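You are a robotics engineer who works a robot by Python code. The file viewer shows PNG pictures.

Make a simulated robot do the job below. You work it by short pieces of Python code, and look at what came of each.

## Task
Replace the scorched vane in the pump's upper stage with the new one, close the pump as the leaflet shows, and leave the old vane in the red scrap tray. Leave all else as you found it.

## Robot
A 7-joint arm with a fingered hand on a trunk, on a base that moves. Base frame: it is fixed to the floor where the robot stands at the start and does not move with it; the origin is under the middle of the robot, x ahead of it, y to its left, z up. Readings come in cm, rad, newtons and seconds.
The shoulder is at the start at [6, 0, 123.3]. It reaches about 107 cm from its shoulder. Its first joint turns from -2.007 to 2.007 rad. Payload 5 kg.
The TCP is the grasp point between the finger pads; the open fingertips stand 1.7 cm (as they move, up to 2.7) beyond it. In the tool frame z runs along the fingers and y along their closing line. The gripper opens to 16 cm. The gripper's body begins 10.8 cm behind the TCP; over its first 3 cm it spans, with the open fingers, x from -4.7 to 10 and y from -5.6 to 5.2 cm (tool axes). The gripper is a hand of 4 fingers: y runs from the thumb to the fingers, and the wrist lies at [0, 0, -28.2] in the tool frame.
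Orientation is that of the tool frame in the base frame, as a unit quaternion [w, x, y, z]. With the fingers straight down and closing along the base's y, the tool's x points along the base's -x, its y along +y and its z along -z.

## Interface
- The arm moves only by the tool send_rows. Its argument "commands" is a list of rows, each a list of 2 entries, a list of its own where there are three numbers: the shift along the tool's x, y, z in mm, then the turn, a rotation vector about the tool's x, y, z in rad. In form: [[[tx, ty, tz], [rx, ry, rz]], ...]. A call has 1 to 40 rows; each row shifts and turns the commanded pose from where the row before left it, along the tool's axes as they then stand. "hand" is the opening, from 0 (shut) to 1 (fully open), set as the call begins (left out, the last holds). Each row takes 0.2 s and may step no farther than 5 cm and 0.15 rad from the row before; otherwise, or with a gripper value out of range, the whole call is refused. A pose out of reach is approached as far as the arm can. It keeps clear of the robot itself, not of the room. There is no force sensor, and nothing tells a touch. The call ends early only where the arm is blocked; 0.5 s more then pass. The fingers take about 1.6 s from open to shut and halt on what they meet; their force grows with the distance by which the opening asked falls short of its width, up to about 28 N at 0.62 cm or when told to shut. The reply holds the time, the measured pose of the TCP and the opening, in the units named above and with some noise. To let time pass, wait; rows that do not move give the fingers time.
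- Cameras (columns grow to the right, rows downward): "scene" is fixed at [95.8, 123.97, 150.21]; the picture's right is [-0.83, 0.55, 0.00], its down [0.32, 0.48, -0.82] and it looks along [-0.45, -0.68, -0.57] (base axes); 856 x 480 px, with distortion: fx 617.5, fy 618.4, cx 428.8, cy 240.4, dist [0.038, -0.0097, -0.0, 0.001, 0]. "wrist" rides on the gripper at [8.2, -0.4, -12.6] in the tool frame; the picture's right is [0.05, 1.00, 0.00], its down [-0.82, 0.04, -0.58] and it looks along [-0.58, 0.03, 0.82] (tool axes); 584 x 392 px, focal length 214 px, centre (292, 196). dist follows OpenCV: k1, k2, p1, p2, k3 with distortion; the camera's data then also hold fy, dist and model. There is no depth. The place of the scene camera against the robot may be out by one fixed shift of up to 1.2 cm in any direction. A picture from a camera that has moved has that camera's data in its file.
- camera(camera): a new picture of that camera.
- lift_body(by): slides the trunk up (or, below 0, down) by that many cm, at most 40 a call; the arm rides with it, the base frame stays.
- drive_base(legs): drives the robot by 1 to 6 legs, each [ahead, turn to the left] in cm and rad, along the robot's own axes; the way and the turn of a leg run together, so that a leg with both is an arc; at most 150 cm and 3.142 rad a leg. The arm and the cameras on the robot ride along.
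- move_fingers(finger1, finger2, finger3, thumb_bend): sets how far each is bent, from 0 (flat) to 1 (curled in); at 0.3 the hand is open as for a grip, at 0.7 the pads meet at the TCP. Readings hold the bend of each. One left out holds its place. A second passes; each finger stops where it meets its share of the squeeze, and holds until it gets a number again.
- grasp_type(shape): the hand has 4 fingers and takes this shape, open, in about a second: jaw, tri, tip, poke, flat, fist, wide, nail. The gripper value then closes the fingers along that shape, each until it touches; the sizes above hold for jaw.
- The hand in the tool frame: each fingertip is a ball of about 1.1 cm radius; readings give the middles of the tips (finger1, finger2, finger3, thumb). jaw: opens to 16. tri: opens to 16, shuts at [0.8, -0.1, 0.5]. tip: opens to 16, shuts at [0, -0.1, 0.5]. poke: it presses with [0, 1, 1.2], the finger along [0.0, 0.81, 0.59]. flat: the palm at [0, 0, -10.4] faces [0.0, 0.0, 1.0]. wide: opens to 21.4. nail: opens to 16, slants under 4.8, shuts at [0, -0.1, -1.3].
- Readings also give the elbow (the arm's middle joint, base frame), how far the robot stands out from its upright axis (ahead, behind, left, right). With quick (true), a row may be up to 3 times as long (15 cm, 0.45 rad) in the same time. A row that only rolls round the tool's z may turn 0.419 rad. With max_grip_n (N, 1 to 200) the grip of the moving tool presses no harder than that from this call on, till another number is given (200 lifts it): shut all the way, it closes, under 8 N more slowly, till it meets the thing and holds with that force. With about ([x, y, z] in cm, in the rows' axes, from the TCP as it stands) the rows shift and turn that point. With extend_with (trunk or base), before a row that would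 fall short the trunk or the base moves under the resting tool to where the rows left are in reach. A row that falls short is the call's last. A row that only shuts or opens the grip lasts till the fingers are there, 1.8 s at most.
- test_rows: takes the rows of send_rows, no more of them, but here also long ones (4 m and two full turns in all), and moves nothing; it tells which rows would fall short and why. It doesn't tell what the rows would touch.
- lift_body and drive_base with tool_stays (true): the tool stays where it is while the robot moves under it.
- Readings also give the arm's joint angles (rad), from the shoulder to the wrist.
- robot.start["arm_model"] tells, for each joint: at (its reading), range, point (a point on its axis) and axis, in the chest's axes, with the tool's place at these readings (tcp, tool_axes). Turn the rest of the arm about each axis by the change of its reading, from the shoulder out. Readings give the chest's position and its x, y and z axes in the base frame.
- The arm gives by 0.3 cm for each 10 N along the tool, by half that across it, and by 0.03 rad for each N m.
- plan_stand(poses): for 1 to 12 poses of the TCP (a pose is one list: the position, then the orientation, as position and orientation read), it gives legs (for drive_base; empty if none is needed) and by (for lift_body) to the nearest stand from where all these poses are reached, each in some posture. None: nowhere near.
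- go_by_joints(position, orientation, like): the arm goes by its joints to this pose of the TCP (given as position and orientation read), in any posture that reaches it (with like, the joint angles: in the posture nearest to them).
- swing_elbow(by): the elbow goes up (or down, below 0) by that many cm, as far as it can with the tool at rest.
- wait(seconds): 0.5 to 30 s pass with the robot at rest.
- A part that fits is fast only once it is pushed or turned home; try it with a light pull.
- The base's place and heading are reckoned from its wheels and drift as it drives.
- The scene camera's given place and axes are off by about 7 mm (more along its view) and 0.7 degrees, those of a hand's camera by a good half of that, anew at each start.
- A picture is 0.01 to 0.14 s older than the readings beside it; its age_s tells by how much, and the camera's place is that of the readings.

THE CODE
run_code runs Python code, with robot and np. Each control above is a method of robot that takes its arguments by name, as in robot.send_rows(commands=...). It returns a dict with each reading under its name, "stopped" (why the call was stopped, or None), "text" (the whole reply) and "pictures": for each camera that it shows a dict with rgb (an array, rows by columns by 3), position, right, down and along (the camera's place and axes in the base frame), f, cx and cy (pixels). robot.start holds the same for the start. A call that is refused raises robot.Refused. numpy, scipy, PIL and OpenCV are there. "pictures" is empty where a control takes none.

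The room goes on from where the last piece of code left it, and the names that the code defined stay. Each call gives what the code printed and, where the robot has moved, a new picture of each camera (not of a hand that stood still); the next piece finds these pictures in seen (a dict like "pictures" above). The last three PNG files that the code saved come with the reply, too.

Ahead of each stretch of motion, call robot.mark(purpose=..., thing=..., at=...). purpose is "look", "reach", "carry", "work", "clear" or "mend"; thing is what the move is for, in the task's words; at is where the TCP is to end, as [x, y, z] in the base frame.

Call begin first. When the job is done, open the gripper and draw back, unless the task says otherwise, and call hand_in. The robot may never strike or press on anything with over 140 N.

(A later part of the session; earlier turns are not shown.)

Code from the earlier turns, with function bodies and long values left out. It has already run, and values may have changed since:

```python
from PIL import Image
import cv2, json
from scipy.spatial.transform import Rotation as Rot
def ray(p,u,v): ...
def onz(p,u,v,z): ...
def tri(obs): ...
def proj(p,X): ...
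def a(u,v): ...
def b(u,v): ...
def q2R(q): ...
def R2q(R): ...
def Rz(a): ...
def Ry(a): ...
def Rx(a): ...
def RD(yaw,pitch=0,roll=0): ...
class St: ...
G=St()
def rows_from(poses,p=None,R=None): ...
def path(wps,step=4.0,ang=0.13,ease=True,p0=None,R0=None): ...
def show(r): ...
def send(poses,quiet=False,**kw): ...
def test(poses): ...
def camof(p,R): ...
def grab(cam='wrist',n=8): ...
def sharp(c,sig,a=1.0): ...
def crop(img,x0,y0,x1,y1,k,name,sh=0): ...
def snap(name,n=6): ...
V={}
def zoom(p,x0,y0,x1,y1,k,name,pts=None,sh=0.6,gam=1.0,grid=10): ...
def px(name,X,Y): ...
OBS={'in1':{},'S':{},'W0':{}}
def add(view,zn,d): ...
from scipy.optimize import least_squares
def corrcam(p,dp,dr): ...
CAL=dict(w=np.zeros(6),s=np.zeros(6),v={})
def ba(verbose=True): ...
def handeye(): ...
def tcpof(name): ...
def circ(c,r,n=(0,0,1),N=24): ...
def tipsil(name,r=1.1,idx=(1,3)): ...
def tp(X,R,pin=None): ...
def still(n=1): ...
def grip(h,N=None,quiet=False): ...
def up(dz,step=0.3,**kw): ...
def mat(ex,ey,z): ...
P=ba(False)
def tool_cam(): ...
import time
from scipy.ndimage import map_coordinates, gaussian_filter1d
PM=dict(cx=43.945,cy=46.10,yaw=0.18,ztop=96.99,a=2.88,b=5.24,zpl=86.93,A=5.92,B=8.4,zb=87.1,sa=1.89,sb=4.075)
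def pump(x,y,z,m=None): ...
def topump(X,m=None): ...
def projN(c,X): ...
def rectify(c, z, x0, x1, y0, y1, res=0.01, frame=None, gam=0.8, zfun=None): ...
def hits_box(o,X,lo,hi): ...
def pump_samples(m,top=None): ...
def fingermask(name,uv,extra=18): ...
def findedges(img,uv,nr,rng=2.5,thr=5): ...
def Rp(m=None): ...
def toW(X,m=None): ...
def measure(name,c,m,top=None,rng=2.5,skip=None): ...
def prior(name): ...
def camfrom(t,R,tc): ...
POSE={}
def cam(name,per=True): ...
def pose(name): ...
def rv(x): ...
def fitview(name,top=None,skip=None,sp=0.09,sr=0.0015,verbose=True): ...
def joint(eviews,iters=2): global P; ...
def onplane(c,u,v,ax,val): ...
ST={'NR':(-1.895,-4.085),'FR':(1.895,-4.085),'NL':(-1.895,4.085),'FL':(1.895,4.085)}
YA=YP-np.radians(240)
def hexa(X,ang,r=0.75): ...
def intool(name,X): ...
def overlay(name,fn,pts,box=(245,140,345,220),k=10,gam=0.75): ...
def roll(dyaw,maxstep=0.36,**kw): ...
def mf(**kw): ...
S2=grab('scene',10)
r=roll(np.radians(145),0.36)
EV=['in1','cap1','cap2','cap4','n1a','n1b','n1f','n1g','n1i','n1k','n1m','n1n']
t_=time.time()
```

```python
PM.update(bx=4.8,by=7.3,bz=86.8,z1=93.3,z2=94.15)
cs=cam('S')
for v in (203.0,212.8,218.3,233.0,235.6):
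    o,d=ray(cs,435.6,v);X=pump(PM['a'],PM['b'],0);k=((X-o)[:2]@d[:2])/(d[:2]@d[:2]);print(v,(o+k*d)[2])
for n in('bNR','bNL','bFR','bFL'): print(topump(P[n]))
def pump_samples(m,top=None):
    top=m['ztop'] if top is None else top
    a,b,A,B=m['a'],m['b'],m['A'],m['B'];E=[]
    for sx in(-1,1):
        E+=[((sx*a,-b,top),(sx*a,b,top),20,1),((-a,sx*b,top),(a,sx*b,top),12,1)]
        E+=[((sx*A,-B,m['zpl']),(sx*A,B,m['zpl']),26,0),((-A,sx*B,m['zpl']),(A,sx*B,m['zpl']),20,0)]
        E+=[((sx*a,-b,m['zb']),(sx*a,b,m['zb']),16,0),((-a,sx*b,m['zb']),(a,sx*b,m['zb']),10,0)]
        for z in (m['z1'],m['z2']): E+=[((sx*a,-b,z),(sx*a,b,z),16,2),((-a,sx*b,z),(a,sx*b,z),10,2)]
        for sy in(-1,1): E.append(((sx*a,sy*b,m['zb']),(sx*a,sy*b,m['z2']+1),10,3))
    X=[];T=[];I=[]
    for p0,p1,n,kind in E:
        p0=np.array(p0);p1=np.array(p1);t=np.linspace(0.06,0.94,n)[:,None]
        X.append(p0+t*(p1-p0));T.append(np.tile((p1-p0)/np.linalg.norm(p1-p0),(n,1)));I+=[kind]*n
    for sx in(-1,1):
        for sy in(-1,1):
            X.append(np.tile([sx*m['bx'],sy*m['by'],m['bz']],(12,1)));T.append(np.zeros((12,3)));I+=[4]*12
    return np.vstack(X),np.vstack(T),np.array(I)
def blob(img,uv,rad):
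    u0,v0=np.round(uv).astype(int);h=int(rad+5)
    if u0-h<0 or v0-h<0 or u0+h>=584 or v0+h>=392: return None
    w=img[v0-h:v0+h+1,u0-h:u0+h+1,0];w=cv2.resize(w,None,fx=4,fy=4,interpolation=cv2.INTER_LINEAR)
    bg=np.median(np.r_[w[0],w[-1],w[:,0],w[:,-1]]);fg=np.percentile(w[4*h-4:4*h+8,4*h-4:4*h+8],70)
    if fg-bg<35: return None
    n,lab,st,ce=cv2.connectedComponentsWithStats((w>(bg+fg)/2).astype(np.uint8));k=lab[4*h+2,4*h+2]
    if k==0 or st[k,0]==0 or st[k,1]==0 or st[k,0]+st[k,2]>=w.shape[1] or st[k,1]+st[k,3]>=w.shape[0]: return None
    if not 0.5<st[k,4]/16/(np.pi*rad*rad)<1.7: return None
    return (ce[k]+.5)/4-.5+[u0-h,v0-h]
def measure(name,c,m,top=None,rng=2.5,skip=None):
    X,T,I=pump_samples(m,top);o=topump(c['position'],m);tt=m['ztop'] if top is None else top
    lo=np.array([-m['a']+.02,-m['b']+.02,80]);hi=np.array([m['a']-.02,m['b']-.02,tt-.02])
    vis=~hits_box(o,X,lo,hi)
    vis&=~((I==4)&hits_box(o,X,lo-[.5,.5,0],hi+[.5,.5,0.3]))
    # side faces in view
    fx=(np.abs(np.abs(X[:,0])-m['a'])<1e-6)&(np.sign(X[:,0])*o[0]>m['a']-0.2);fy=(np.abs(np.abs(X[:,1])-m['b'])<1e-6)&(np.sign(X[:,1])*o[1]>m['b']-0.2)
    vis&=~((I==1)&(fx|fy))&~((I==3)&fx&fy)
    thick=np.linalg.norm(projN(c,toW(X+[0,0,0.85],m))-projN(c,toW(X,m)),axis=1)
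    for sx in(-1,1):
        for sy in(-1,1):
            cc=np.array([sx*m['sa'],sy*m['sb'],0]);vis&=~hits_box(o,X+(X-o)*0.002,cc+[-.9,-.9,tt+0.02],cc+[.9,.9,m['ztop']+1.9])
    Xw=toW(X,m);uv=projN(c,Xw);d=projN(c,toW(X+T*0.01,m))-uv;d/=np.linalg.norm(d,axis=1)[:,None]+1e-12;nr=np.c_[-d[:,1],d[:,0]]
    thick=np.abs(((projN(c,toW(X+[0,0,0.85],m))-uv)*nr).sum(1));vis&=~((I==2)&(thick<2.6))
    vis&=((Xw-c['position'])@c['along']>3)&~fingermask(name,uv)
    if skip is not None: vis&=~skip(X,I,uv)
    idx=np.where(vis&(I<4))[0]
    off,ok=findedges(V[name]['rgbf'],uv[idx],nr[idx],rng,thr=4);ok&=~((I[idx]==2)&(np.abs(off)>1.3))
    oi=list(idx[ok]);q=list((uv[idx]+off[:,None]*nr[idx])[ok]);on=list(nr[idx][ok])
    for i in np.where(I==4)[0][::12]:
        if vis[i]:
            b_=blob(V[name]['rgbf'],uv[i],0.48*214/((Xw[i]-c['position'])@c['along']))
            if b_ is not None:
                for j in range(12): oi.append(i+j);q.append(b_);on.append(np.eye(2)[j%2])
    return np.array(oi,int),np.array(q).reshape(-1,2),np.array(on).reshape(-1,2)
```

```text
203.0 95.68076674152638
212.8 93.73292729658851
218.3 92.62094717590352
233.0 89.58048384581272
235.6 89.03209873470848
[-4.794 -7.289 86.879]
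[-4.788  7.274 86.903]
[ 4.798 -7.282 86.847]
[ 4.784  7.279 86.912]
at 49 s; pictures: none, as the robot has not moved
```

```python
import inspect
PK=['cx','cy','yaw','ztop','a','b','zpl','A','B','zb','bx','by','bz','z1','z2']
def joint(eviews,iters=2,verbose=True):
    global P
    pv=[v for v in OBS if v!='S'];views=list(dict.fromkeys(list(eviews)+pv));pr={v:prior(v) for v in views}
    names=[n for n in sorted({k for v in OBS.values() for k in v}) if sum(n in v for v in OBS.values())>1]
    X0=[tri([(cam(v),*OBS[v][n]) for v in OBS if n in OBS[v]])[0] for n in names]
    x=np.r_[CAL['w'],CAL['s'],[PM[k] for k in PK],np.ravel([np.r_[pose(v)[0]-pr[v][0],Rot.from_matrix(pose(v)[1]@pr[v][1].T).as_rotvec()] for v in views]),np.ravel(X0)]
    n0=12+len(PK)
    def unpack(x):
        CAL['w']=x[:6].copy();CAL['s']=x[6:12].copy();PM.update(zip(PK,x[12:n0]))
        for i,v in enumerate(views):
            d=x[n0+6*i:n0+6*i+6];POSE[v]=(pr[v][0]+d[:3],rv(d[3:])@pr[v][1])
        return dict(zip(names,x[n0+6*len(views):].reshape(-1,3)))
    for it in range(iters):
        unpack(x);ms={v:measure(v,cam(v),PM,V[v].get('top'),1.8 if it==0 else 1.2,V[v].get('skip')) for v in eviews}
        for v in ms: V[v]['e']=ms[v][1]
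        def f(x):
            Pn=unpack(x);tc=tool_cam();res=[x[:3]/0.3,x[3:6]/0.006,x[6:9]/0.9,x[9:12]/0.012,[(PM['ztop']-96.80)/0.005]];smp={}
            res+=[[(Pn[n][2]-PM['ztop'])/0.03] for n in('cNL','cFL','cFR')]
            for i,v in enumerate(views):
                d=x[n0+6*i:n0+6*i+6];res+=[d[:3]/0.06,d[3:]/0.0012]
                c=camfrom(*POSE[v],tc)
                if v in ms:
                    tp_=V[v].get('top')
                    if tp_ not in smp: smp[tp_]=toW(pump_samples(PM,tp_)[0])
                    idx,q,nr=ms[v];e=((projN(c,smp[tp_][idx])-q)*nr).sum(1)/0.6;res.append(e/np.sqrt(np.sqrt(1+(e/0.7)**2)))
                if v in OBS:
                    ns=[n for n in OBS[v] if n in Pn]
                    if ns: res.append(((projN(c,np.array([Pn[n] for n in ns]))-np.array([OBS[v][n] for n in ns]))/0.3).ravel())
            c=cam('S');res+=[(proj(c,Pn[n])-uv)/0.3 for n,uv in OBS['S'].items() if n in Pn]
            return np.concatenate(res)
        sol=least_squares(f,x,x_scale='jac',max_nfev=6);x=sol.x
    P=unpack(x);sd=np.sqrt(np.diag(np.linalg.inv(sol.jac.T@sol.jac)))
    print('w',CAL['w'],'+-',sd[:6],'cost',sol.cost);print({k:round(float(PM[k]),3) for k in PK})
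    if verbose:
        for v in views: print(v,topump(POSE[v][0]),'-prior',POSE[v][0]-pr[v][0],'-cmd',POSE[v][0]-V[v].get('cp',pr[v][0]))
PM.update(z1=93.0,z2=93.85)
for v,k in((212.8,'z2'),(218.3,'z1')):
    o,d=ray(cs,435.6,v);X=pump(PM['a'],PM['b'],0);kk=((X-o)[:2]@d[:2])/(d[:2]@d[:2]);PM[k]=(o+kk*d)[2]
add('n1k','a.png',dict(nNL=(202,324),nFL=(532,106)))
joint(EV,3)
for n in ('nNL','nFL','nNR','nFR','cap','mNL','mFL','mFR','mNR','peg4'): print(n,topump(P[n]))
zoom(V['n1g'],180,30,360,215,5,'c.png',list(V['n1g']['e'])+[tuple(proj(cam('n1g'),x))+((255,0,0),) for n in ST for x in hexa(pump(*ST[n],98.23),0)],gam=0.7)
```

```text
w [-0.209 -0.055  0.258  0.006 -0.003  0.002] +- [0.026 0.028 0.046 0.001 0.001 0.001] cost 126.91556669109788
{'cx': 43.88, 'cy': 46.248, 'yaw': 0.176, 'ztop': 96.8, 'a': 2.881, 'b': 5.263, 'zpl': 86.646, 'A': 5.856, 'B': 8.353, 'zb': 86.837, 'bx': 4.795, 'by': 7.293, 'bz': 86.938, 'z1': 92.609, 'z2': 93.597}
in1 [ -7.907   0.143 108.683] -prior [0.07  0.052 0.081] -cmd [0.07  0.003 0.183]
cap1 [ -0.239   0.005 103.069] -prior [ 0.005 -0.051  0.008] -cmd [-0.057  0.111  0.069]
cap2 [ 0.231 -0.169 98.716] -prior [0.014 0.024 0.09 ] -cmd [0.098 0.044 0.036]
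cap4 [ 0.12  -0.057 99.521] -prior [-0.031  0.013  0.028] -cmd [-0.031  0.135  0.141]
n1a [ -1.972  -4.279 101.298] -prior [-0.033 -0.03   0.008] -cmd [0.073 0.069 0.038]
n1b [-2.107 -4.211 98.628] -prior [ 0.012 -0.073 -0.025] -cmd [0.008 0.009 0.128]
n1f [-1.96  -4.043 98.927] -prior [-0.061  0.006  0.035] -cmd [-0.021  0.076  0.167]
n1g [-1.841 -4.14  98.655] -prior [-0.052 -0.003 -0.006] -cmd [0.083 0.022 0.335]
n1i [-2.022 -4.02  98.708] -prior [0.043 0.01  0.021] -cmd [-0.117  0.109  0.388]
n1k [-1.937 -4.113 98.688] -prior [-0.007  0.076 -0.008] -cmd [-0.036  0.031  0.128]
n1m [-2.003 -4.038 98.746] -prior [ 0.031 -0.053 -0.1  ] -cmd [-0.205  0.064  0.106]
n1n [-1.742 -4.161 98.719] -prior [ 0.033 -0.017 -0.029] -cmd [ 0.074 -0.012  0.079]
W0 [  0.993 -47.428 112.706] -prior [ 0.018  0.011 -0.014] -cmd [ 0.018  0.011 -0.014]
capm [  8.821 -17.754  90.057] -prior [-0.041  0.033 -0.087] -cmd [ 0.102  0.117 -0.003]
nNL [-1.914  4.06  98.241]
nFL [ 1.857  4.053 98.245]
nNR [-1.885 -4.095 98.231]
nFR [ 1.904 -4.102 98.182]
cap [-0.005 -0.012 98.568]
mNL [ -7.902 -16.029  86.339]
mFL [ 13.884 -15.965  86.438]
mFR [ 13.932 -35.863  86.385]
mNR [ -7.872 -35.908  86.31 ]
peg4 [ -0.809 -19.178  87.914]
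at 49 s; pictures: c.png
```

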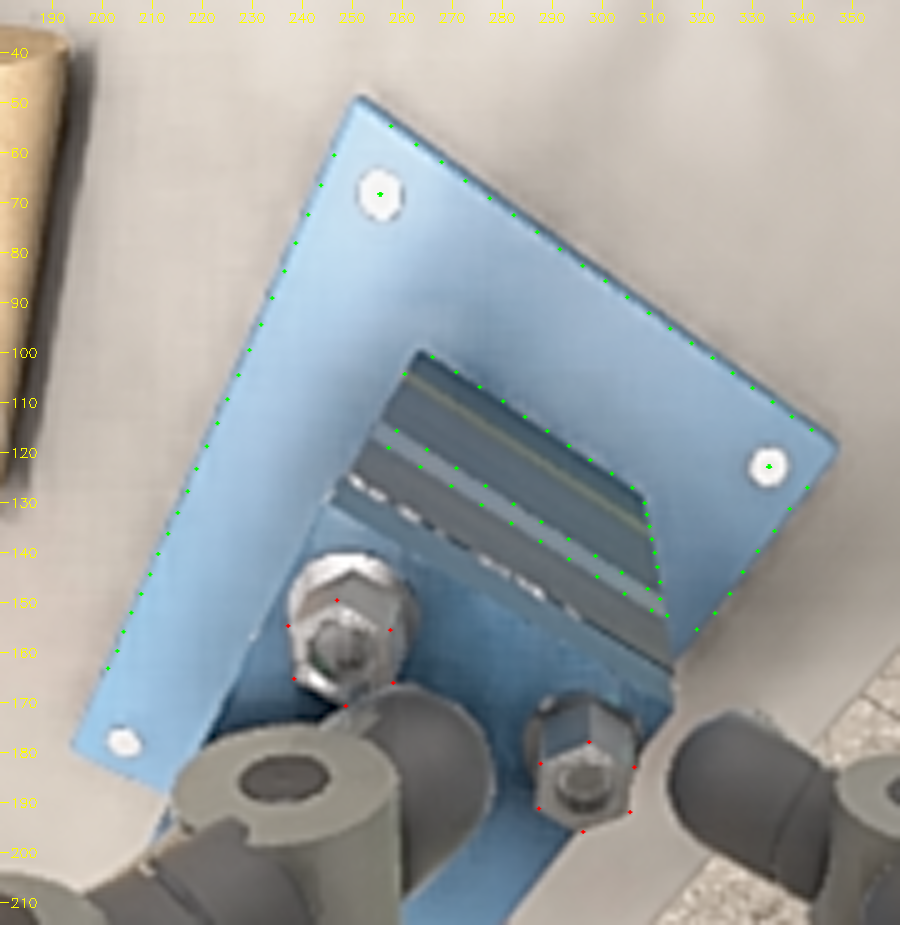

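```python
YP=PM['yaw'];OFF=np.array([0.0,0.05,0.11])
ST={'NR':(-1.89,-4.085),'FR':(1.89,-4.085),'NL':(-1.89,4.075),'FL':(1.89,4.075)}
G.yaw=YA+np.radians(300)
def setyaw(): G.R=RD(G.yaw)
def rowsend(rows,**kw):
    r=robot.send_rows(commands=[[[float(x) for x in a],[float(x) for x in b]] for a,b in rows],**kw)
    for a_,b_ in rows:
        G.p=G.p+G.R@np.array(a_)/10;G.R=G.R@rv(b_)
    G.last=r
    if r['stopped']: print(r['text']);raise RuntimeError('stopped')
    return r
def windback(X,zlift,zgrip,dyaw,pre=0.13):
    # rise with the first of the turn, roll, and come down with the last of it
    sg=np.sign(dyaw);p0=G.p.copy();R0=G.R.copy();hi=np.array([X[0],X[1],zlift]);lo=np.array([X[0],X[1],zgrip])
    A=[((p0+hi)/2,Rz(sg*pre*0.5)@R0),(hi,Rz(sg*pre*1.5)@R0)]
    rest=dyaw-sg*pre*3;n=int(np.ceil(abs(rest)/0.41));R1=Rz(sg*pre*1.5+rest)@R0
    B=[((hi+lo)/2,Rz(sg*pre)@R1),(lo,Rz(sg*pre*1.5)@R1)]
    rows=rows_from(A)+[[[0,0,0],[0,0,-rest/n]]]*n+rows_from(B,hi,R1)
    G.yaw+=dyaw
    return rowsend(rows)
def turn(dyaw,ms=0.38):
    G.yaw+=dyaw;return roll(dyaw,ms)
def nopen(**kw): return mf(finger2=0.645,thumb_bend=0.635,**kw)
def nshut(**kw): return mf(finger2=0.705,thumb_bend=0.69,**kw)
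def nlook(name,st,zn,fn=None,ang=0):
    snap(name,6);fitview(name,verbose=False);t,R=pose(name);X=pump(*ST[st],zn)
    print(name,'t',G.last['t'],'stud in tool',intool(name,X),'act-cmd',t-G.p,'tips',G.last['fingertips'][1],G.last['fingertips'][3])
    if fn: overlay(name,fn,hexa(X,ang),box=(268,155,326,205),k=9,gam=0.55)
X=pump(*ST['NR'],0)-OFF
nopen()
windback(X,100.15,98.72,-np.radians(300))
nlook('q1','NR',98.38,'a.png')
```

```text
q1 t 53.7 stud in tool [ 0.041 -0.006  0.359] act-cmd [-0.033  0.076  0.019] tips [0.0, 2.18, 0.56] [0.03, -2.67, 0.39]
at 54 s; pictures: scene, wrist, a.png
```

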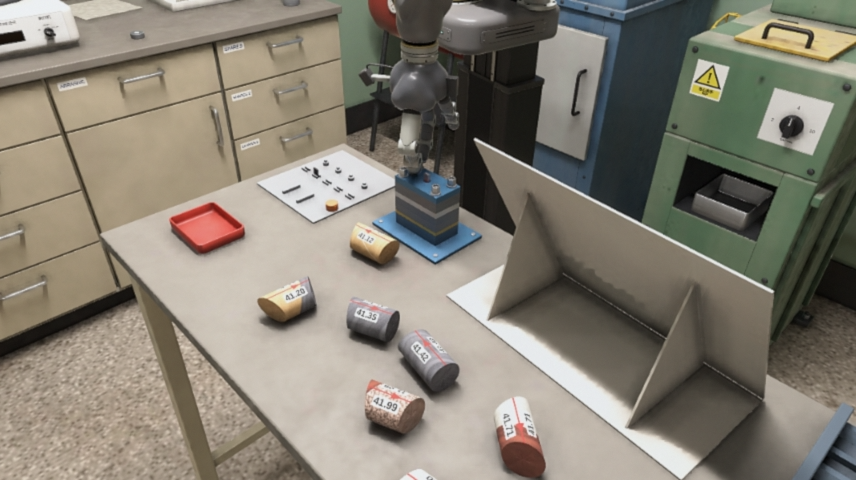

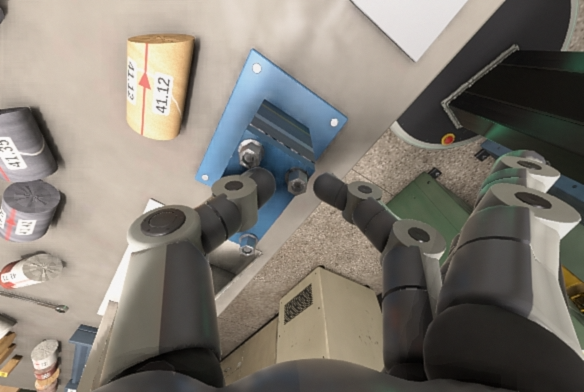

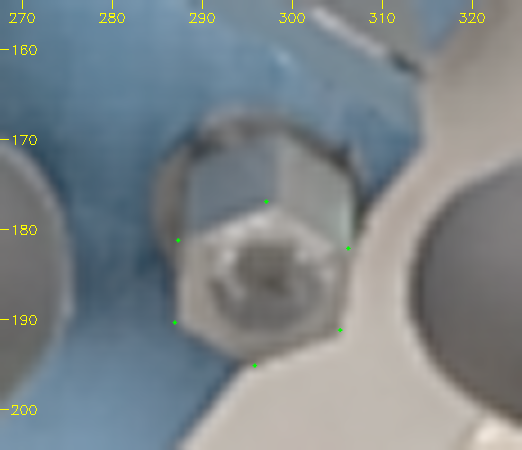

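```python
nshut(finger1=0,finger3=0)
turn(np.radians(300))
nlook('q2','NR',98.48,'a.png')
up(0.35,0.35,quiet=True)
nlook('q3','NR',98.48,'b.png')
```

```text
q2 t 58.5 stud in tool [ 0.013 -0.065  0.262] act-cmd [-0.058  0.084  0.022] tips [0.02, 1.37, 0.66] [0.01, -1.61, 0.29]
q3 t 59.2 stud in tool [-0.053 -0.099  0.628] act-cmd [-0.113  0.031  0.037] tips [0.02, 1.25, 0.8] [0.02, -1.5, 0.49]
at 59 s; pictures: scene, wrist, a.png, b.png
```

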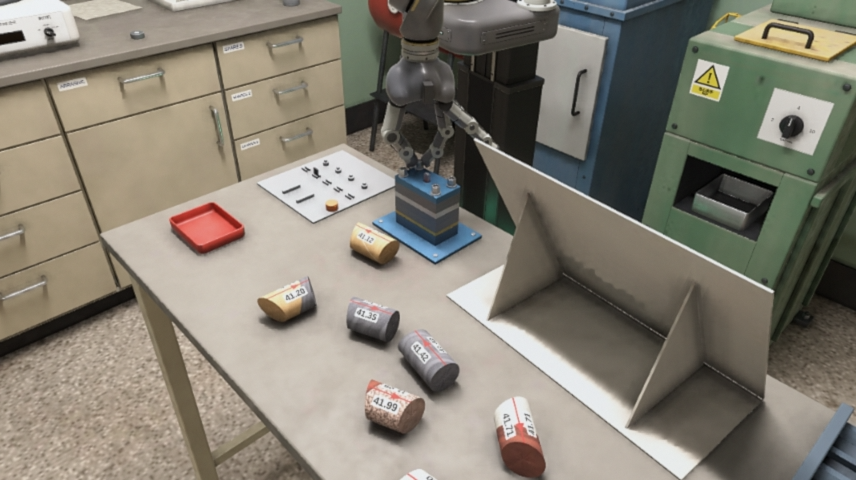

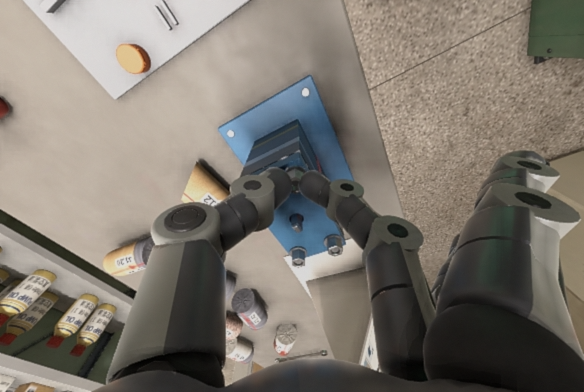

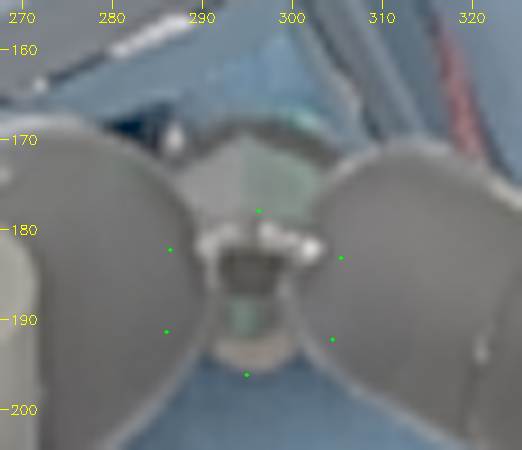

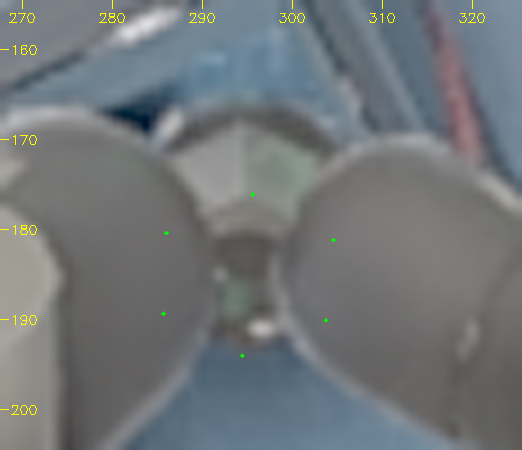

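```python
def vshift(a,b,u0=291,u1=300,v0=171,v1=198):
    A=V[a]['rgbf'].mean(2);B=V[b]['rgbf'].mean(2);vv,uu=np.mgrid[v0:v1,u0:u1].astype(float);best=[]
    x=A[v0:v1,u0:u1];x=(x-x.mean())/x.std()
    for dv in np.arange(-5,2,0.1):
        for du in np.arange(-2,2.01,0.5):
            y=map_coordinates(B,[vv+dv,uu+du],order=1);best.append(((x*(y-y.mean())/y.std()).mean(),dv,du))
    return np.round(max(best),2)
print(vshift('q2','q3'),vshift('n1n','n1o'))
zn=98.48
def stroke(st,zn,tag,dy=300,pull=True):
    X=pump(*ST[st],0)-OFF
    nopen()
    windback(X,max(100.15,zn+0.9),zn+0.25,-np.radians(dy))
    nlook(tag+'a',st,zn,'a.png')
    nshut()
    turn(np.radians(dy))
    zn+=0.125*dy/360
    nlook(tag+'b',st,zn,'b.png')
    if pull:
        up(0.35,0.35,quiet=True)
        nlook(tag+'c',st,zn,'c.png');print('shift',vshift(tag+'b',tag+'c'))
    return zn
zn=stroke('NR',zn,'r1')
```

```text
[ 0.81 -2.4  -0.5 ] [ 0.82 -3.5  -1.5 ]
r1a t 64.2 stud in tool [ 0.057 -0.14   0.366] act-cmd [-0.144  0.001  0.116] tips [-0.01, 2.22, 0.75] [-0.04, -2.63, 0.35]
r1b t 68.9 stud in tool [0.018 0.036 0.201] act-cmd [0.04  0.055 0.055] tips [0.03, 1.4, 0.74] [-0.05, -1.4, 0.36]
r1c t 69.5 stud in tool [-0.048  0.011  0.442] act-cmd [-0.005  0.    -0.054] tips [0.03, 1.4, 0.74] [-0.05, -1.4, 0.36]
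shift [ 0.9 -1.3 -0.5]
at 69 s; pictures: scene, wrist, a.png, b.png, c.png
```

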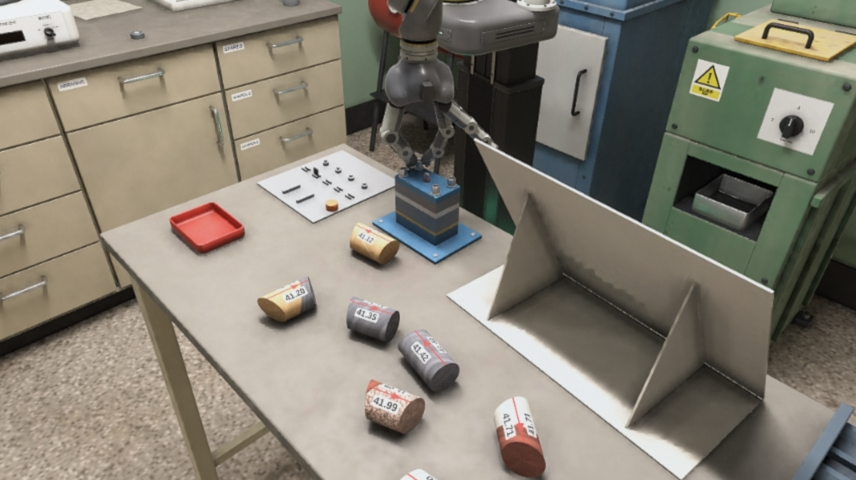

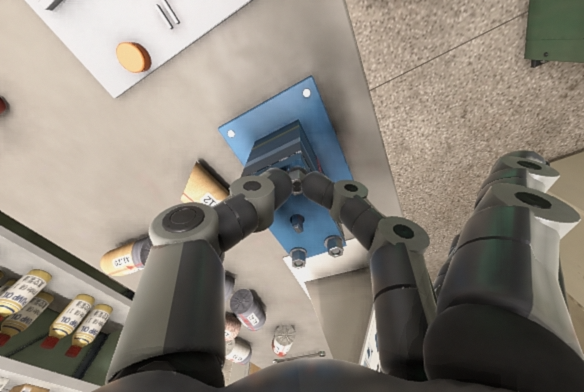

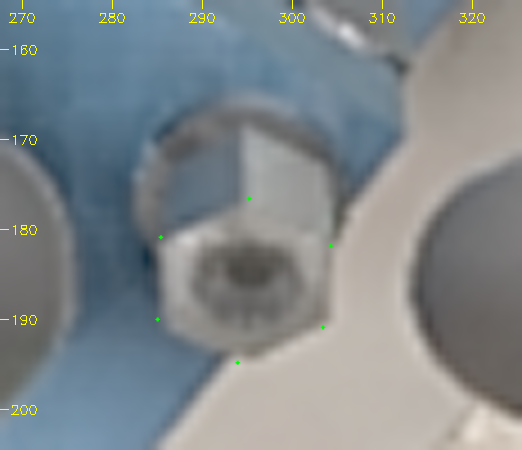

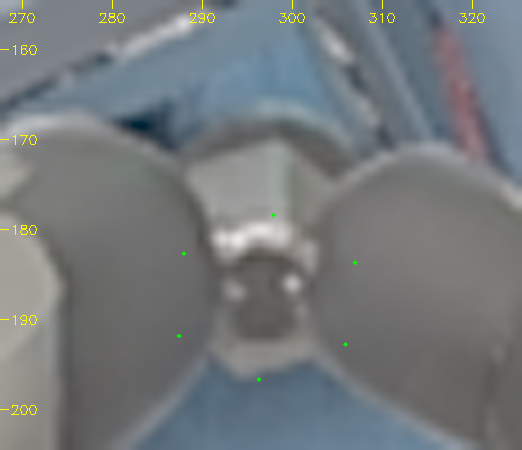

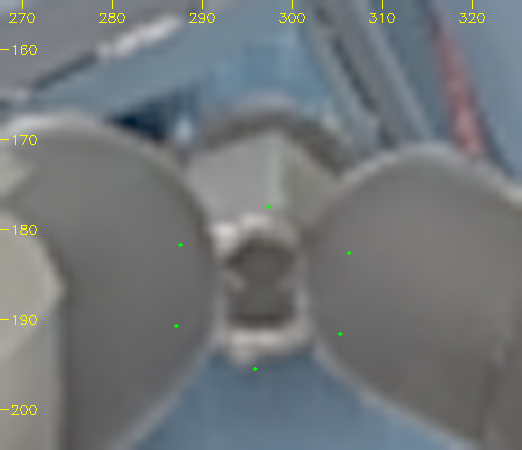

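```python
zn=stroke('NR',zn,'r2');print(zn)
```

```text
r2a t 74.3 stud in tool [ 0.1   -0.099  0.236] act-cmd [-0.141  0.062 -0.014] tips [-0.01, 2.27, 0.6] [-0.02, -2.58, 0.5]
r2b t 79.0 stud in tool [-0.042  0.018  0.251] act-cmd [0.002 0.004 0.105] tips [-0.01, 1.41, 0.97] [0.01, -1.48, 0.55]
r2c t 79.4 stud in tool [-0.034  0.027  0.464] act-cmd [ 0.014  0.008 -0.032] tips [-0.01, 1.49, 0.9] [0.01, -1.48, 0.55]
shift [ 0.83 -2.2  -0.5 ]
98.68833333333335
at 79 s; pictures: scene, wrist, a.png, b.png, c.png
```

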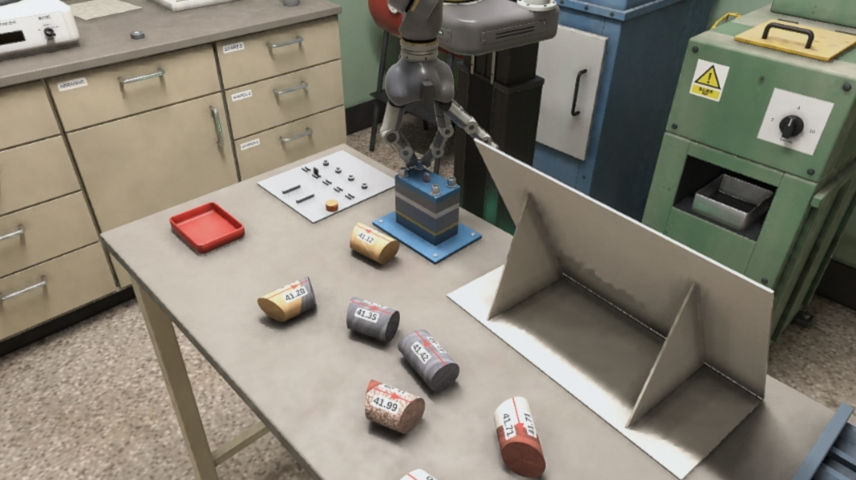

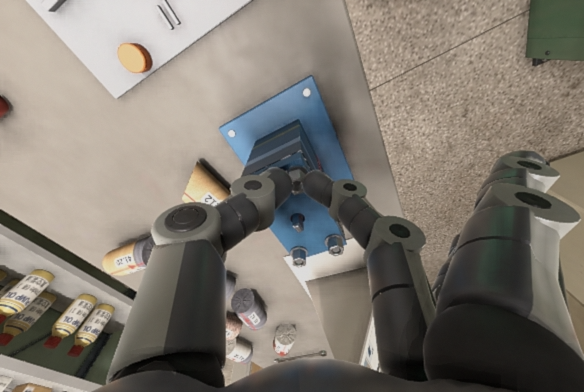

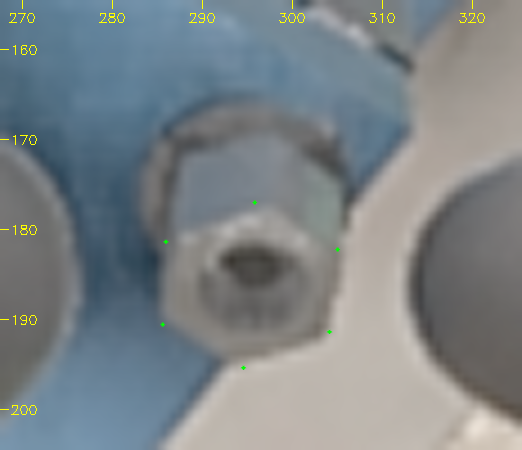

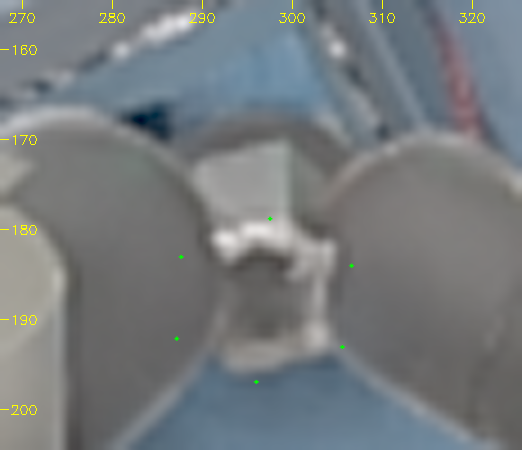

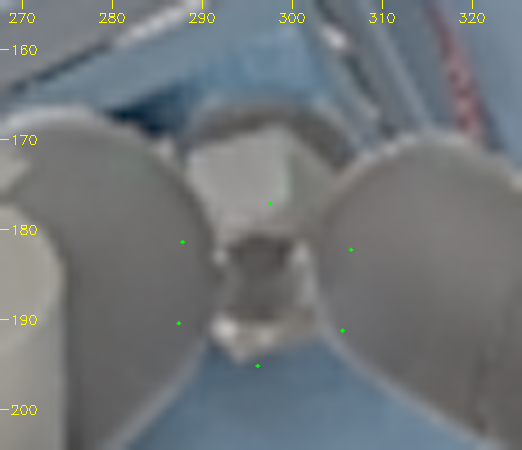

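```python
def gradimg(name):
    p=V[name]
    if 'g' not in p:
        im=np.sqrt(np.clip(p['rgbf'],1,255))*16
        p['g']=(cv2.Scharr(im,cv2.CV_32F,1,0)/32,cv2.Scharr(im,cv2.CV_32F,0,1)/32)
    return p['g']
def edgescore(name,c,A,B,n=7,cap=14):
    gx,gy=gradimg(name);t=np.linspace(0.12,0.88,n)[None,:,None]
    a_=projN(c,A);b_=projN(c,B);Q=(a_[:,None]+(b_-a_)[:,None]*t).astype(np.float32);d=b_-a_;d/=np.linalg.norm(d,axis=1)[:,None]
    g=cv2.remap(gx,Q[...,0],Q[...,1],cv2.INTER_CUBIC)*(-d[:,1,None,None])+cv2.remap(gy,Q[...,0],Q[...,1],cv2.INTER_CUBIC)*d[:,0,None,None]
    m=np.linalg.norm(g,axis=2)/np.sqrt(3)
    return (m/(m+cap)).mean(1)
def hexfit(name,X,zr=0.25,xy=0.06,H=1.25):
    c=cam(name);best=[]
    for ang in np.radians(np.arange(-30,30,3)):
        h0=np.array(hexa([0,0,0],ang,0.745));o=c['position']-X;near=np.argsort(-(h0[:,:2]@o[:2]))
        for dz in np.arange(-zr,zr+.001,0.05):
            for dx in(-xy,0,xy):
                for dy in(-xy,0,xy):
                    h=h0+X+[dx,dy,dz];lo=h-[0,0,H];nx=(np.arange(6)+1)%6
                    fr=[k for k in range(6) if (h0[k]+h0[nx[k]])[:2]@o[:2]>0.25*np.linalg.norm(o[:2])]
                    A=np.r_[h,h[near[:2]],lo[fr]];B=np.r_[h[nx],lo[near[:2]],lo[nx[fr]]]
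                    s_=edgescore(name,c,A,B);best.append((s_[:6].sum()+0.5*s_[6:8].sum()+s_[8:].mean()-(dx*dx+dy*dy)*15,np.degrees(ang),X[2]+dz,dx,dy))
    return np.array(max(best))
for n,z in(('n1b',98.25),('n1f',98.28),('n1k',98.32),('q1',98.38),('r1a',98.48),('r2a',98.58)):
    fitview(n,verbose=False);print(n,hexfit(n,pump(*ST['NR'],z)))
```

```text
n1b [ 4.063  0.    98.25   0.     0.   ]
n1f [ 3.557 -3.    98.48  -0.06   0.06 ]
n1k [ 3.768 -3.    98.52  -0.06   0.06 ]
q1 [ 4.121 -6.    98.43   0.     0.   ]
r1a [ 4.066  6.    98.58   0.    -0.06 ]
r2a [ 3.795 -6.    98.63   0.     0.   ]
at 79 s; pictures: none, as the robot has not moved
```

```python
def nopen(**kw): return mf(finger2=0.645,thumb_bend=0.645,**kw)
def strip(names,fn,box=(272,157,322,203),k=6):
    ims=[]
    for n in names:
        zoom(V[n],*box,k,'tmp.jpg',gam=0.55,grid=0);ims.append(np.array(Image.open('tmp.jpg')))
    while len(ims)%4 and len(ims)>4: ims.append(ims[0]*0)
    Image.fromarray(np.vstack([np.hstack(ims[i:i+4]) for i in range(0,len(ims),4)])).save(fn)
def stroke(st,zn,tag,dy=300,pull=True,lift=True):
    X=pump(*ST[st],0)-OFF
    nopen()
    windback(X,max(100.15,zn+0.9),zn+0.25,-np.radians(dy))
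    nlook(tag+'a',st,zn);print('  hex',hexfit(tag+'a',pump(*ST[st],zn)))
    nshut()
    turn(np.radians(dy))
    zn+=0.125*dy/360
    nlook(tag+'b',st,zn);sh=None
    if pull:
        up(0.35,0.35,quiet=True)
        nlook(tag+'c',st,zn);sh=vshift(tag+'b',tag+'c');print('  shift',sh,'zn',zn)
    return zn,sh
names=[]
for i in (3,4,5):
    zn,sh=stroke('NR',zn,'r%d'%i);names+=['r%d%s'%(i,x) for x in 'abc']
    if sh[1]>-0.9 or sh[0]<0.6: break
strip(names,'a.png')
```

```text
r3a t 84.4 stud in tool [ 0.062 -0.07   0.364] act-cmd [-0.094  0.05   0.113] tips [-0.06, 2.2, 0.7] [0.01, -2.51, 0.44]
  hex [  3.874 -12.     98.638   0.      0.   ]
r3b t 89.2 stud in tool [-0.009  0.22   0.209] act-cmd [ 0.204 -0.033  0.063] tips [0.0, 1.8, 0.85] [0.03, -1.44, 0.46]
r3c t 89.8 stud in tool [-0.034  0.186  0.412] act-cmd [ 0.164 -0.046 -0.084] tips [0.0, 1.8, 0.85] [0.0, -1.5, 0.36]
  shift [ 0.87 -1.4  -0.5 ] zn 98.79250000000002
r4a t 94.6 stud in tool [-0.008 -0.11   0.355] act-cmd [-0.081 -0.029  0.104] tips [0.01, 2.27, 0.57] [-0.1, -2.53, 0.47]
  hex [ 3.841 -6.    98.793  0.     0.   ]
r4b t 99.3 stud in tool [0.015 0.142 0.204] act-cmd [0.138 0.017 0.059] tips [0.01, 1.84, 0.86] [-0.08, -1.38, 0.38]
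r4c t 99.9 stud in tool [-0.04   0.05   0.554] act-cmd [ 0.033 -0.005  0.058] tips [0.01, 1.84, 0.86] [-0.08, -1.38, 0.38]
  shift [0.95 0.3  1.  ] zn 98.89666666666669
at 100 s; pictures: scene, wrist, a.png
```

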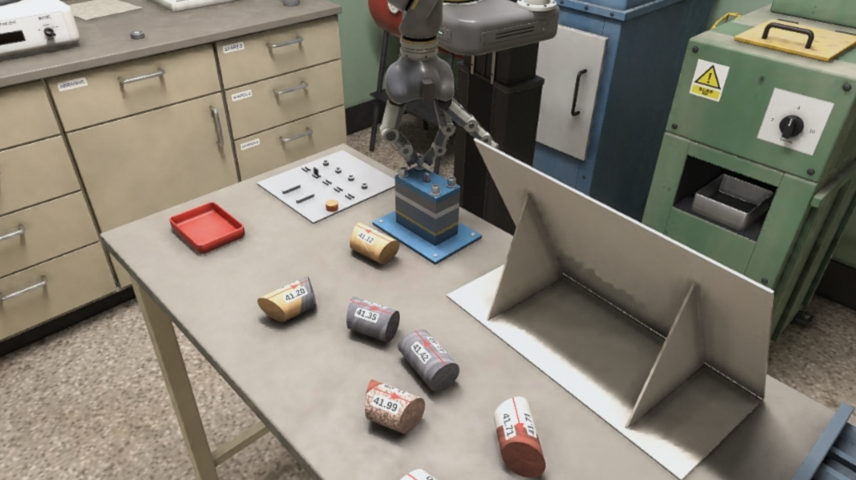

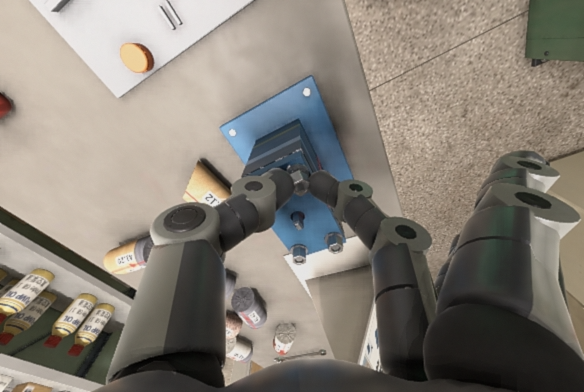

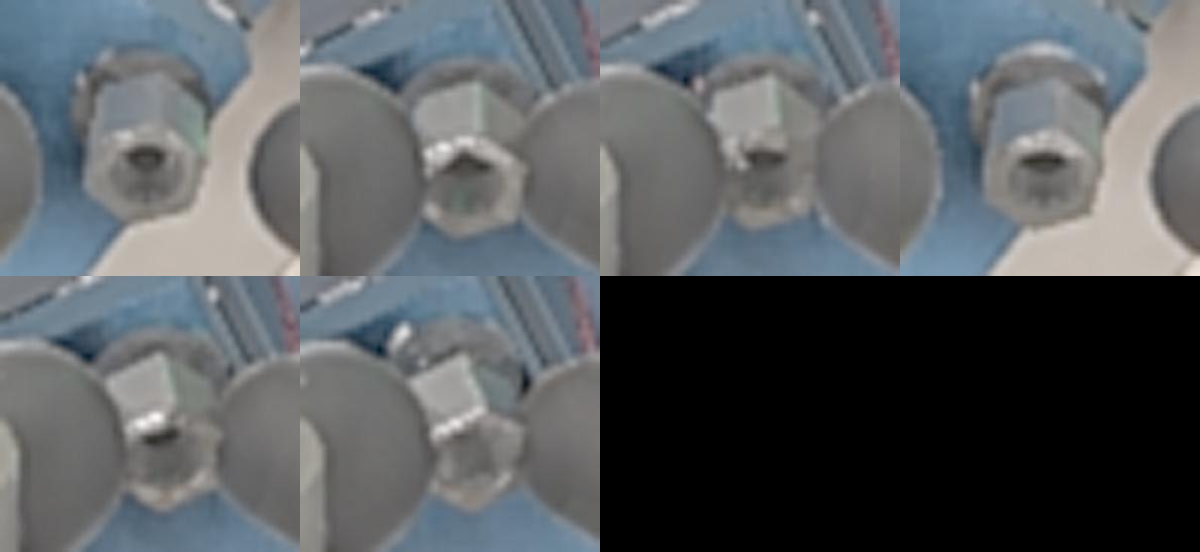

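```python
robot.mark(purpose='carry',thing='near right nut',at=[46.5,27.2,89.2])
up(2.2,0.6,quiet=True)
nlook('n1up','NR',98.13);zoom(V['n1up'],262,145,332,205,12,'a.png',gam=0.6)
S2=grab('scene',10);zoom(S2,393,125,445,180,14,'c.png',gam=0.6)
print(G.last['bend'])
zoom(V['n1i'],410,0,584,90,7,'b.png',gam=1.3)
```

```text
n1up t 101.1 stud in tool [-0.009 -0.07   3.453] act-cmd [-0.07  0.06 -0.01] tips [-0.08, 1.69, 0.82] [0.02, -1.53, 0.41]
[0.01, 0.66, 0.0, 0.69]
at 101 s; pictures: scene, wrist, a.png, c.png, b.png
```

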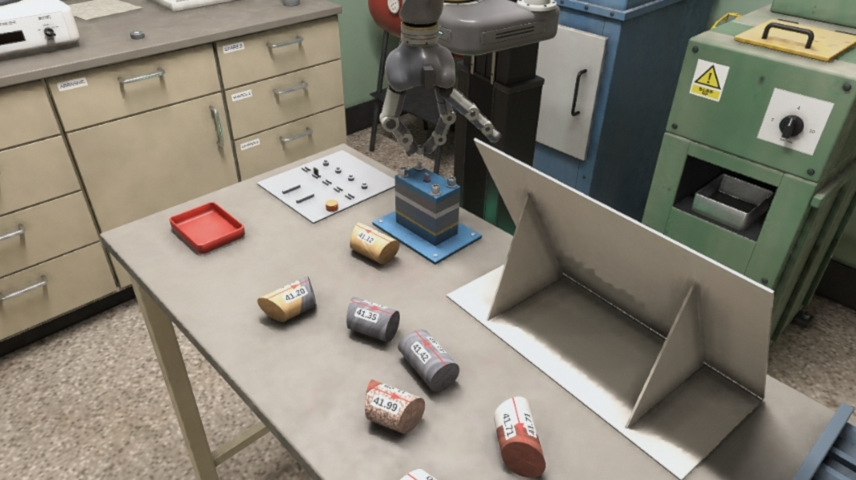

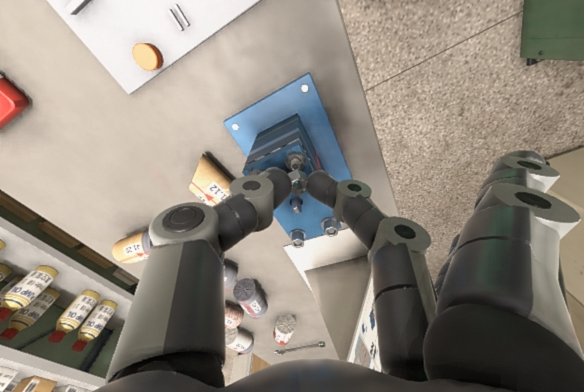

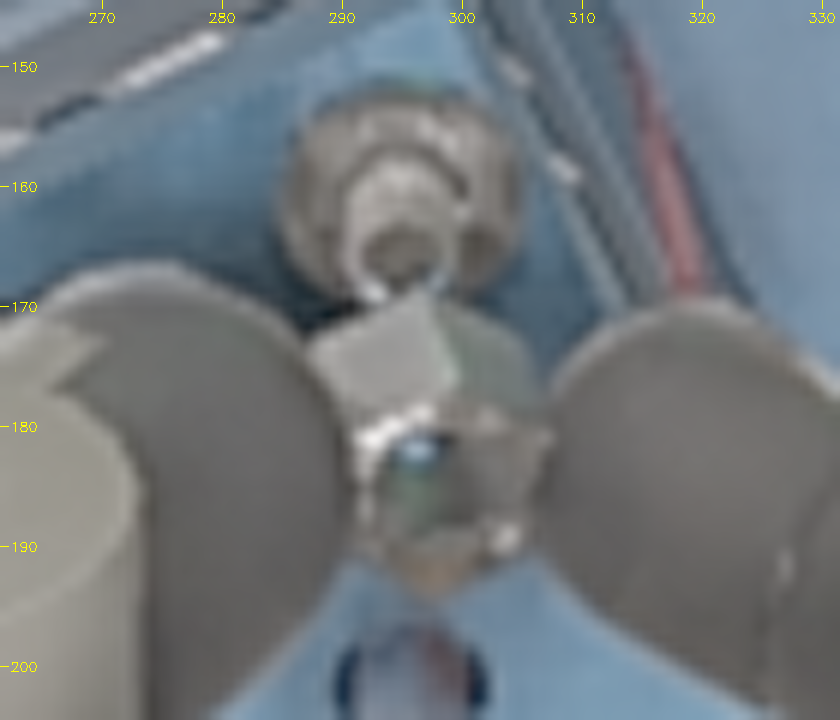

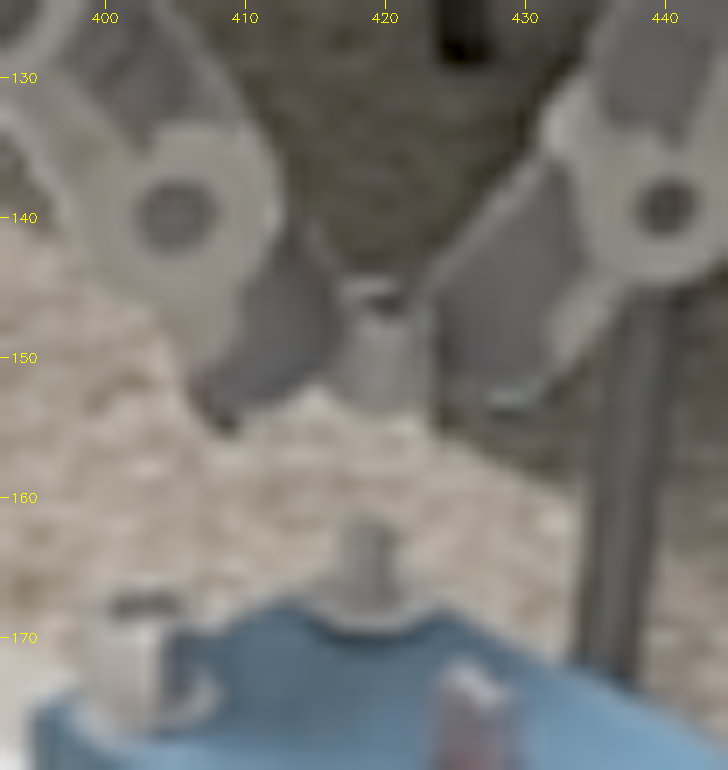

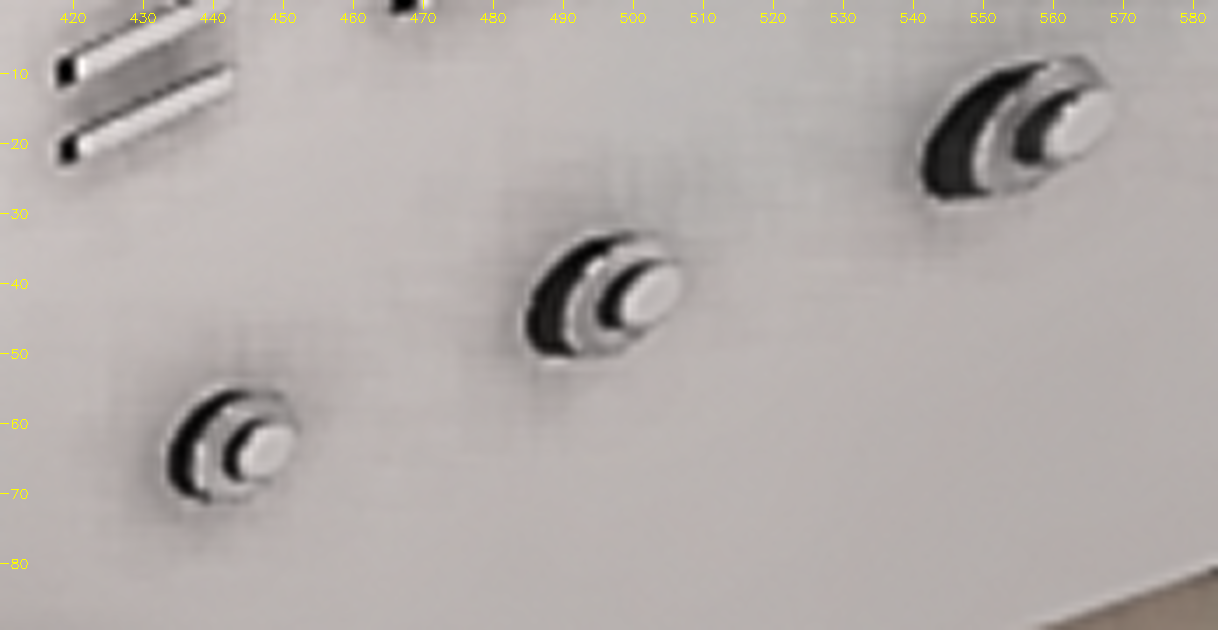

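```python
from scipy.optimize import minimize
print(topump(tri([(cam('n1up'),295.2,166.2),(cam('S'),418.6,162.8)])[0]))
c=cam('n1up')
for z in(96.8,96.95): print([topump(onz(c,u,v,z)) for u,v in((284.8,161),(305,161),(295,151.7))])
print([topump(onz(c,u,v,97.6)) for u,v in((290.3,163),(299.7,163))])
def arcs(c,C,r,N=14,half=None):
    o=c['position']-C;a0=np.arctan2(o[1],o[0]);t=a0+(np.linspace(-half,half,N+1) if half else np.linspace(-np.pi,np.pi,N+1))
    X=C+r*np.c_[np.cos(t),np.sin(t),0*t];return X[:-1],X[1:]
def circedges(name,c,C,r,half=None,rng=1.3,N=16,pol=0):
    A,B=arcs(c,C,r,N,half);M=(A+B)/2;M=C+(M-C)/np.linalg.norm(M-C,axis=1)[:,None]*r
    uv=projN(c,M);d=projN(c,B)-projN(c,A);d/=np.linalg.norm(d,axis=1)[:,None];nr=np.c_[-d[:,1],d[:,0]]
    nr*=np.sign(((uv-projN(c,C[None]))*nr).sum(1))[:,None]
    img=V[name]['rgbf'].mean(2);ss=np.arange(-rng-.3,rng+.31,0.1);Q=uv[:,None]+ss[None,:,None]*nr[:,None]
    g=np.gradient(map_coordinates(img,[Q[...,1],Q[...,0]],order=3,prefilter=False,mode='nearest'),0.1,axis=1)
    g=g*pol if pol else np.abs(g);i=g.argmax(1);ok=(np.abs(ss[i])<rng)&(g.max(1)>6)
    return ((M-C)/r)[ok],(uv+ss[i][:,None]*nr)[ok],nr[ok]
def pegfit(name,X0,c=None,free=False,PG=None):
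    c=c or cam(name);x=np.array([X0[0],X0[1],0.75,0.38,0.72,1.5]) if PG is None else np.r_[X0[:2],PG]
    for rng in(2.2,1.5,1.0):
        parts=lambda x:[(pump(x[0],x[1],ZM),x[2],1),(pump(x[0],x[1],ZM+x[4]),x[2],-1),(pump(x[0],x[1],ZM+x[4]),x[3],1),(pump(x[0],x[1],ZM+x[5]),x[3],-1)]
        ms=[circedges(name,c,C,r,1.25,rng,12,pol) for C,r,pol in parts(x)];x0=x.copy()
        def f(x): return np.concatenate([((projN(c,C+r*m[0])-m[1])*m[2]).sum(1) for (C,r,pol),m in zip(parts(x),ms)]+[(x[2:]-x0[2:])*(1 if free else 300)])
        sol=least_squares(f,x,loss='soft_l1',f_scale=0.3);x=sol.x
    return x,sum(len(m[0]) for m in ms),np.median(np.abs(sol.fun))
ZM=86.37
for n,ks in(('n1i',(0,1,2)),('capm',(0,)),('cap2',(0,1,2,3)),('n1m',(0,1,2,3)),('in1',(0,1,2,3))):
    for k in ks: print(n,k,pegfit(n,(-0.81,-19.18-4.48*k),free=n in('n1i','capm')))
```

```text
[-1.844 -4.042 97.942]
[array([-1.042, -4.35 , 96.8  ]), array([-2.609, -3.55 , 96.8  ]), array([-2.22 , -4.718, 96.8  ])]
[array([-1.08 , -4.411, 96.95 ]), array([-2.633, -3.619, 96.95 ]), array([-2.248, -4.777, 96.95 ])]
[array([-1.567, -4.309, 97.6  ]), array([-2.266, -3.952, 97.6  ])]
n1i 0 (array([ -0.907, -19.301,   0.793,   0.534,   0.312,   1.956]), 18, np.float64(0.11387416153857988))
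n1i 1 (array([ -0.988, -23.76 ,   0.787,   0.318,  -0.188,   1.422]), 24, np.float64(0.17518463788511235))
n1i 2 (array([ -0.96 , -28.313,   0.846,   0.672,   1.016,   1.665]), 20, np.float64(0.13353535359796592))
capm 0 (array([ -0.985, -19.343,   0.95 ,   0.262,   0.53 ,   1.181]), 21, np.float64(0.10086531843431341))
cap2 0 (array([ -1.024, -19.67 ,   0.75 ,   0.38 ,   0.72 ,   1.5  ]), 34, np.float64(0.10457543202916522))
cap2 1 (array([ -1.041, -24.002,   0.75 ,   0.38 ,   0.72 ,   1.5  ]), 32, np.float64(0.14632512458361374))
cap2 2 (array([ -1.039, -28.47 ,   0.75 ,   0.38 ,   0.72 ,   1.5  ]), 32, np.float64(0.10673171245231486))
cap2 3 (array([ -1.029, -32.872,   0.75 ,   0.38 ,   0.72 ,   1.5  ]), 33, np.float64(0.09295679204169671))
n1m 0 (array([ -0.908, -19.579,   0.75 ,   0.38 ,   0.72 ,   1.5  ]), 29, np.float64(0.25233981340818973))
n1m 1 (array([ -0.998, -24.029,   0.75 ,   0.38 ,   0.72 ,   1.5  ]), 32, np.float64(0.19365472919158877))
n1m 2 (array([ -0.98 , -28.454,   0.75 ,   0.38 ,   0.72 ,   1.5  ]), 34, np.float64(0.1402347203094793))
n1m 3 (array([ -1.007, -32.842,   0.75 ,   0.38 ,   0.72 ,   1.5  ]), 33, np.float64(0.14090768658630823))
in1 0 (array([ -0.822, -19.552,   0.75 ,   0.381,   0.72 ,   1.5  ]), 37, np.float64(0.2221019305878579))
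in1 1 (array([ -0.868, -23.975,   0.75 ,   0.38 ,   0.72 ,   1.5  ]), 40, np.float64(0.25865246462323765))
in1 2 (array([ -0.918, -28.412,   0.75 ,   0.38 ,   0.72 ,   1.5  ]), 36, np.float64(0.17368480223081006))
in1 3 (array([ -0.898, -32.805,   0.75 ,   0.38 ,   0.72 ,   1.5  ]), 37, np.float64(0.2190128950075538))
at 101 s; pictures: none, as the robot has not moved
```

```python
for k,uv,us in((0,(447.4,64.1),(363.8,182.0)),(1,(502.6,41.3),(350.3,173.9)),(2,(563.7,17.0),(337.6,166.4))):
    X,e=tri([(cam('n1i'),*uv),(cam('S'),*us)]+([(cam('capm'),173.4,184.0)] if k==0 else []));print(topump(X),e)
NH=1.24;NRAD=0.748
def nutpts(x):
    # x: top centre in the tool frame, tilt about tool x, tilt about tool y, spin; corner 0 is nearest the camera
    R=rv([x[3],x[4],0])@Rz(x[5]);a_=np.arange(6)*np.pi/3
    top=np.c_[NRAD*np.cos(a_),NRAD*np.sin(a_),0*a_];return x[:3]+top@R.T,x[:3]+(top+[0,0,NH])@R.T,R
def nutpnp(T,B,z0=0.25):
    tc=tool_cam()
    def f(x):
        t,b_,R=nutpts(x);return np.concatenate([proj(tc,t[k])-uv for k,uv in T.items()]+[proj(tc,b_[k])-uv for k,uv in B.items()]+[[(x[2]-z0)/0.4,x[0]/0.4]])
    sol=least_squares(f,[0,0,z0,0,0,0]);x=sol.x;print('top',x[:3],'tilt deg',np.degrees(x[3:]),'bottom',nutpts(x)[1].mean(0),'res',np.abs(sol.fun).max().round(2));return x
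x=nutpnp({0:(300.1,177.7),5:(290.9,181.2),1:(307.6,181),3:(297.4,194.5)},{0:(296.5,168.9),5:(287,173.7)})
t_,b_,_=nutpts(x);tc=tool_cam()
zoom(V['n1up'],272,157,322,203,14,'a.png',[tuple(proj(tc,q)) for q in np.r_[t_,b_[[5,0,1]]]],gam=0.6)
```

```text
[ -0.965 -19.357  87.748] [0.05, 0.05, 0.06]
[ -0.94  -23.787  87.794] [0.03, 0.03]
[ -1.001 -28.256  87.709] [0.01, 0.01]
top [-0.063  0.168  0.551] tilt deg [11.807 -1.402  3.704] bottom [-0.093 -0.086  1.764] res 0.89
at 101 s; pictures: a.png
```

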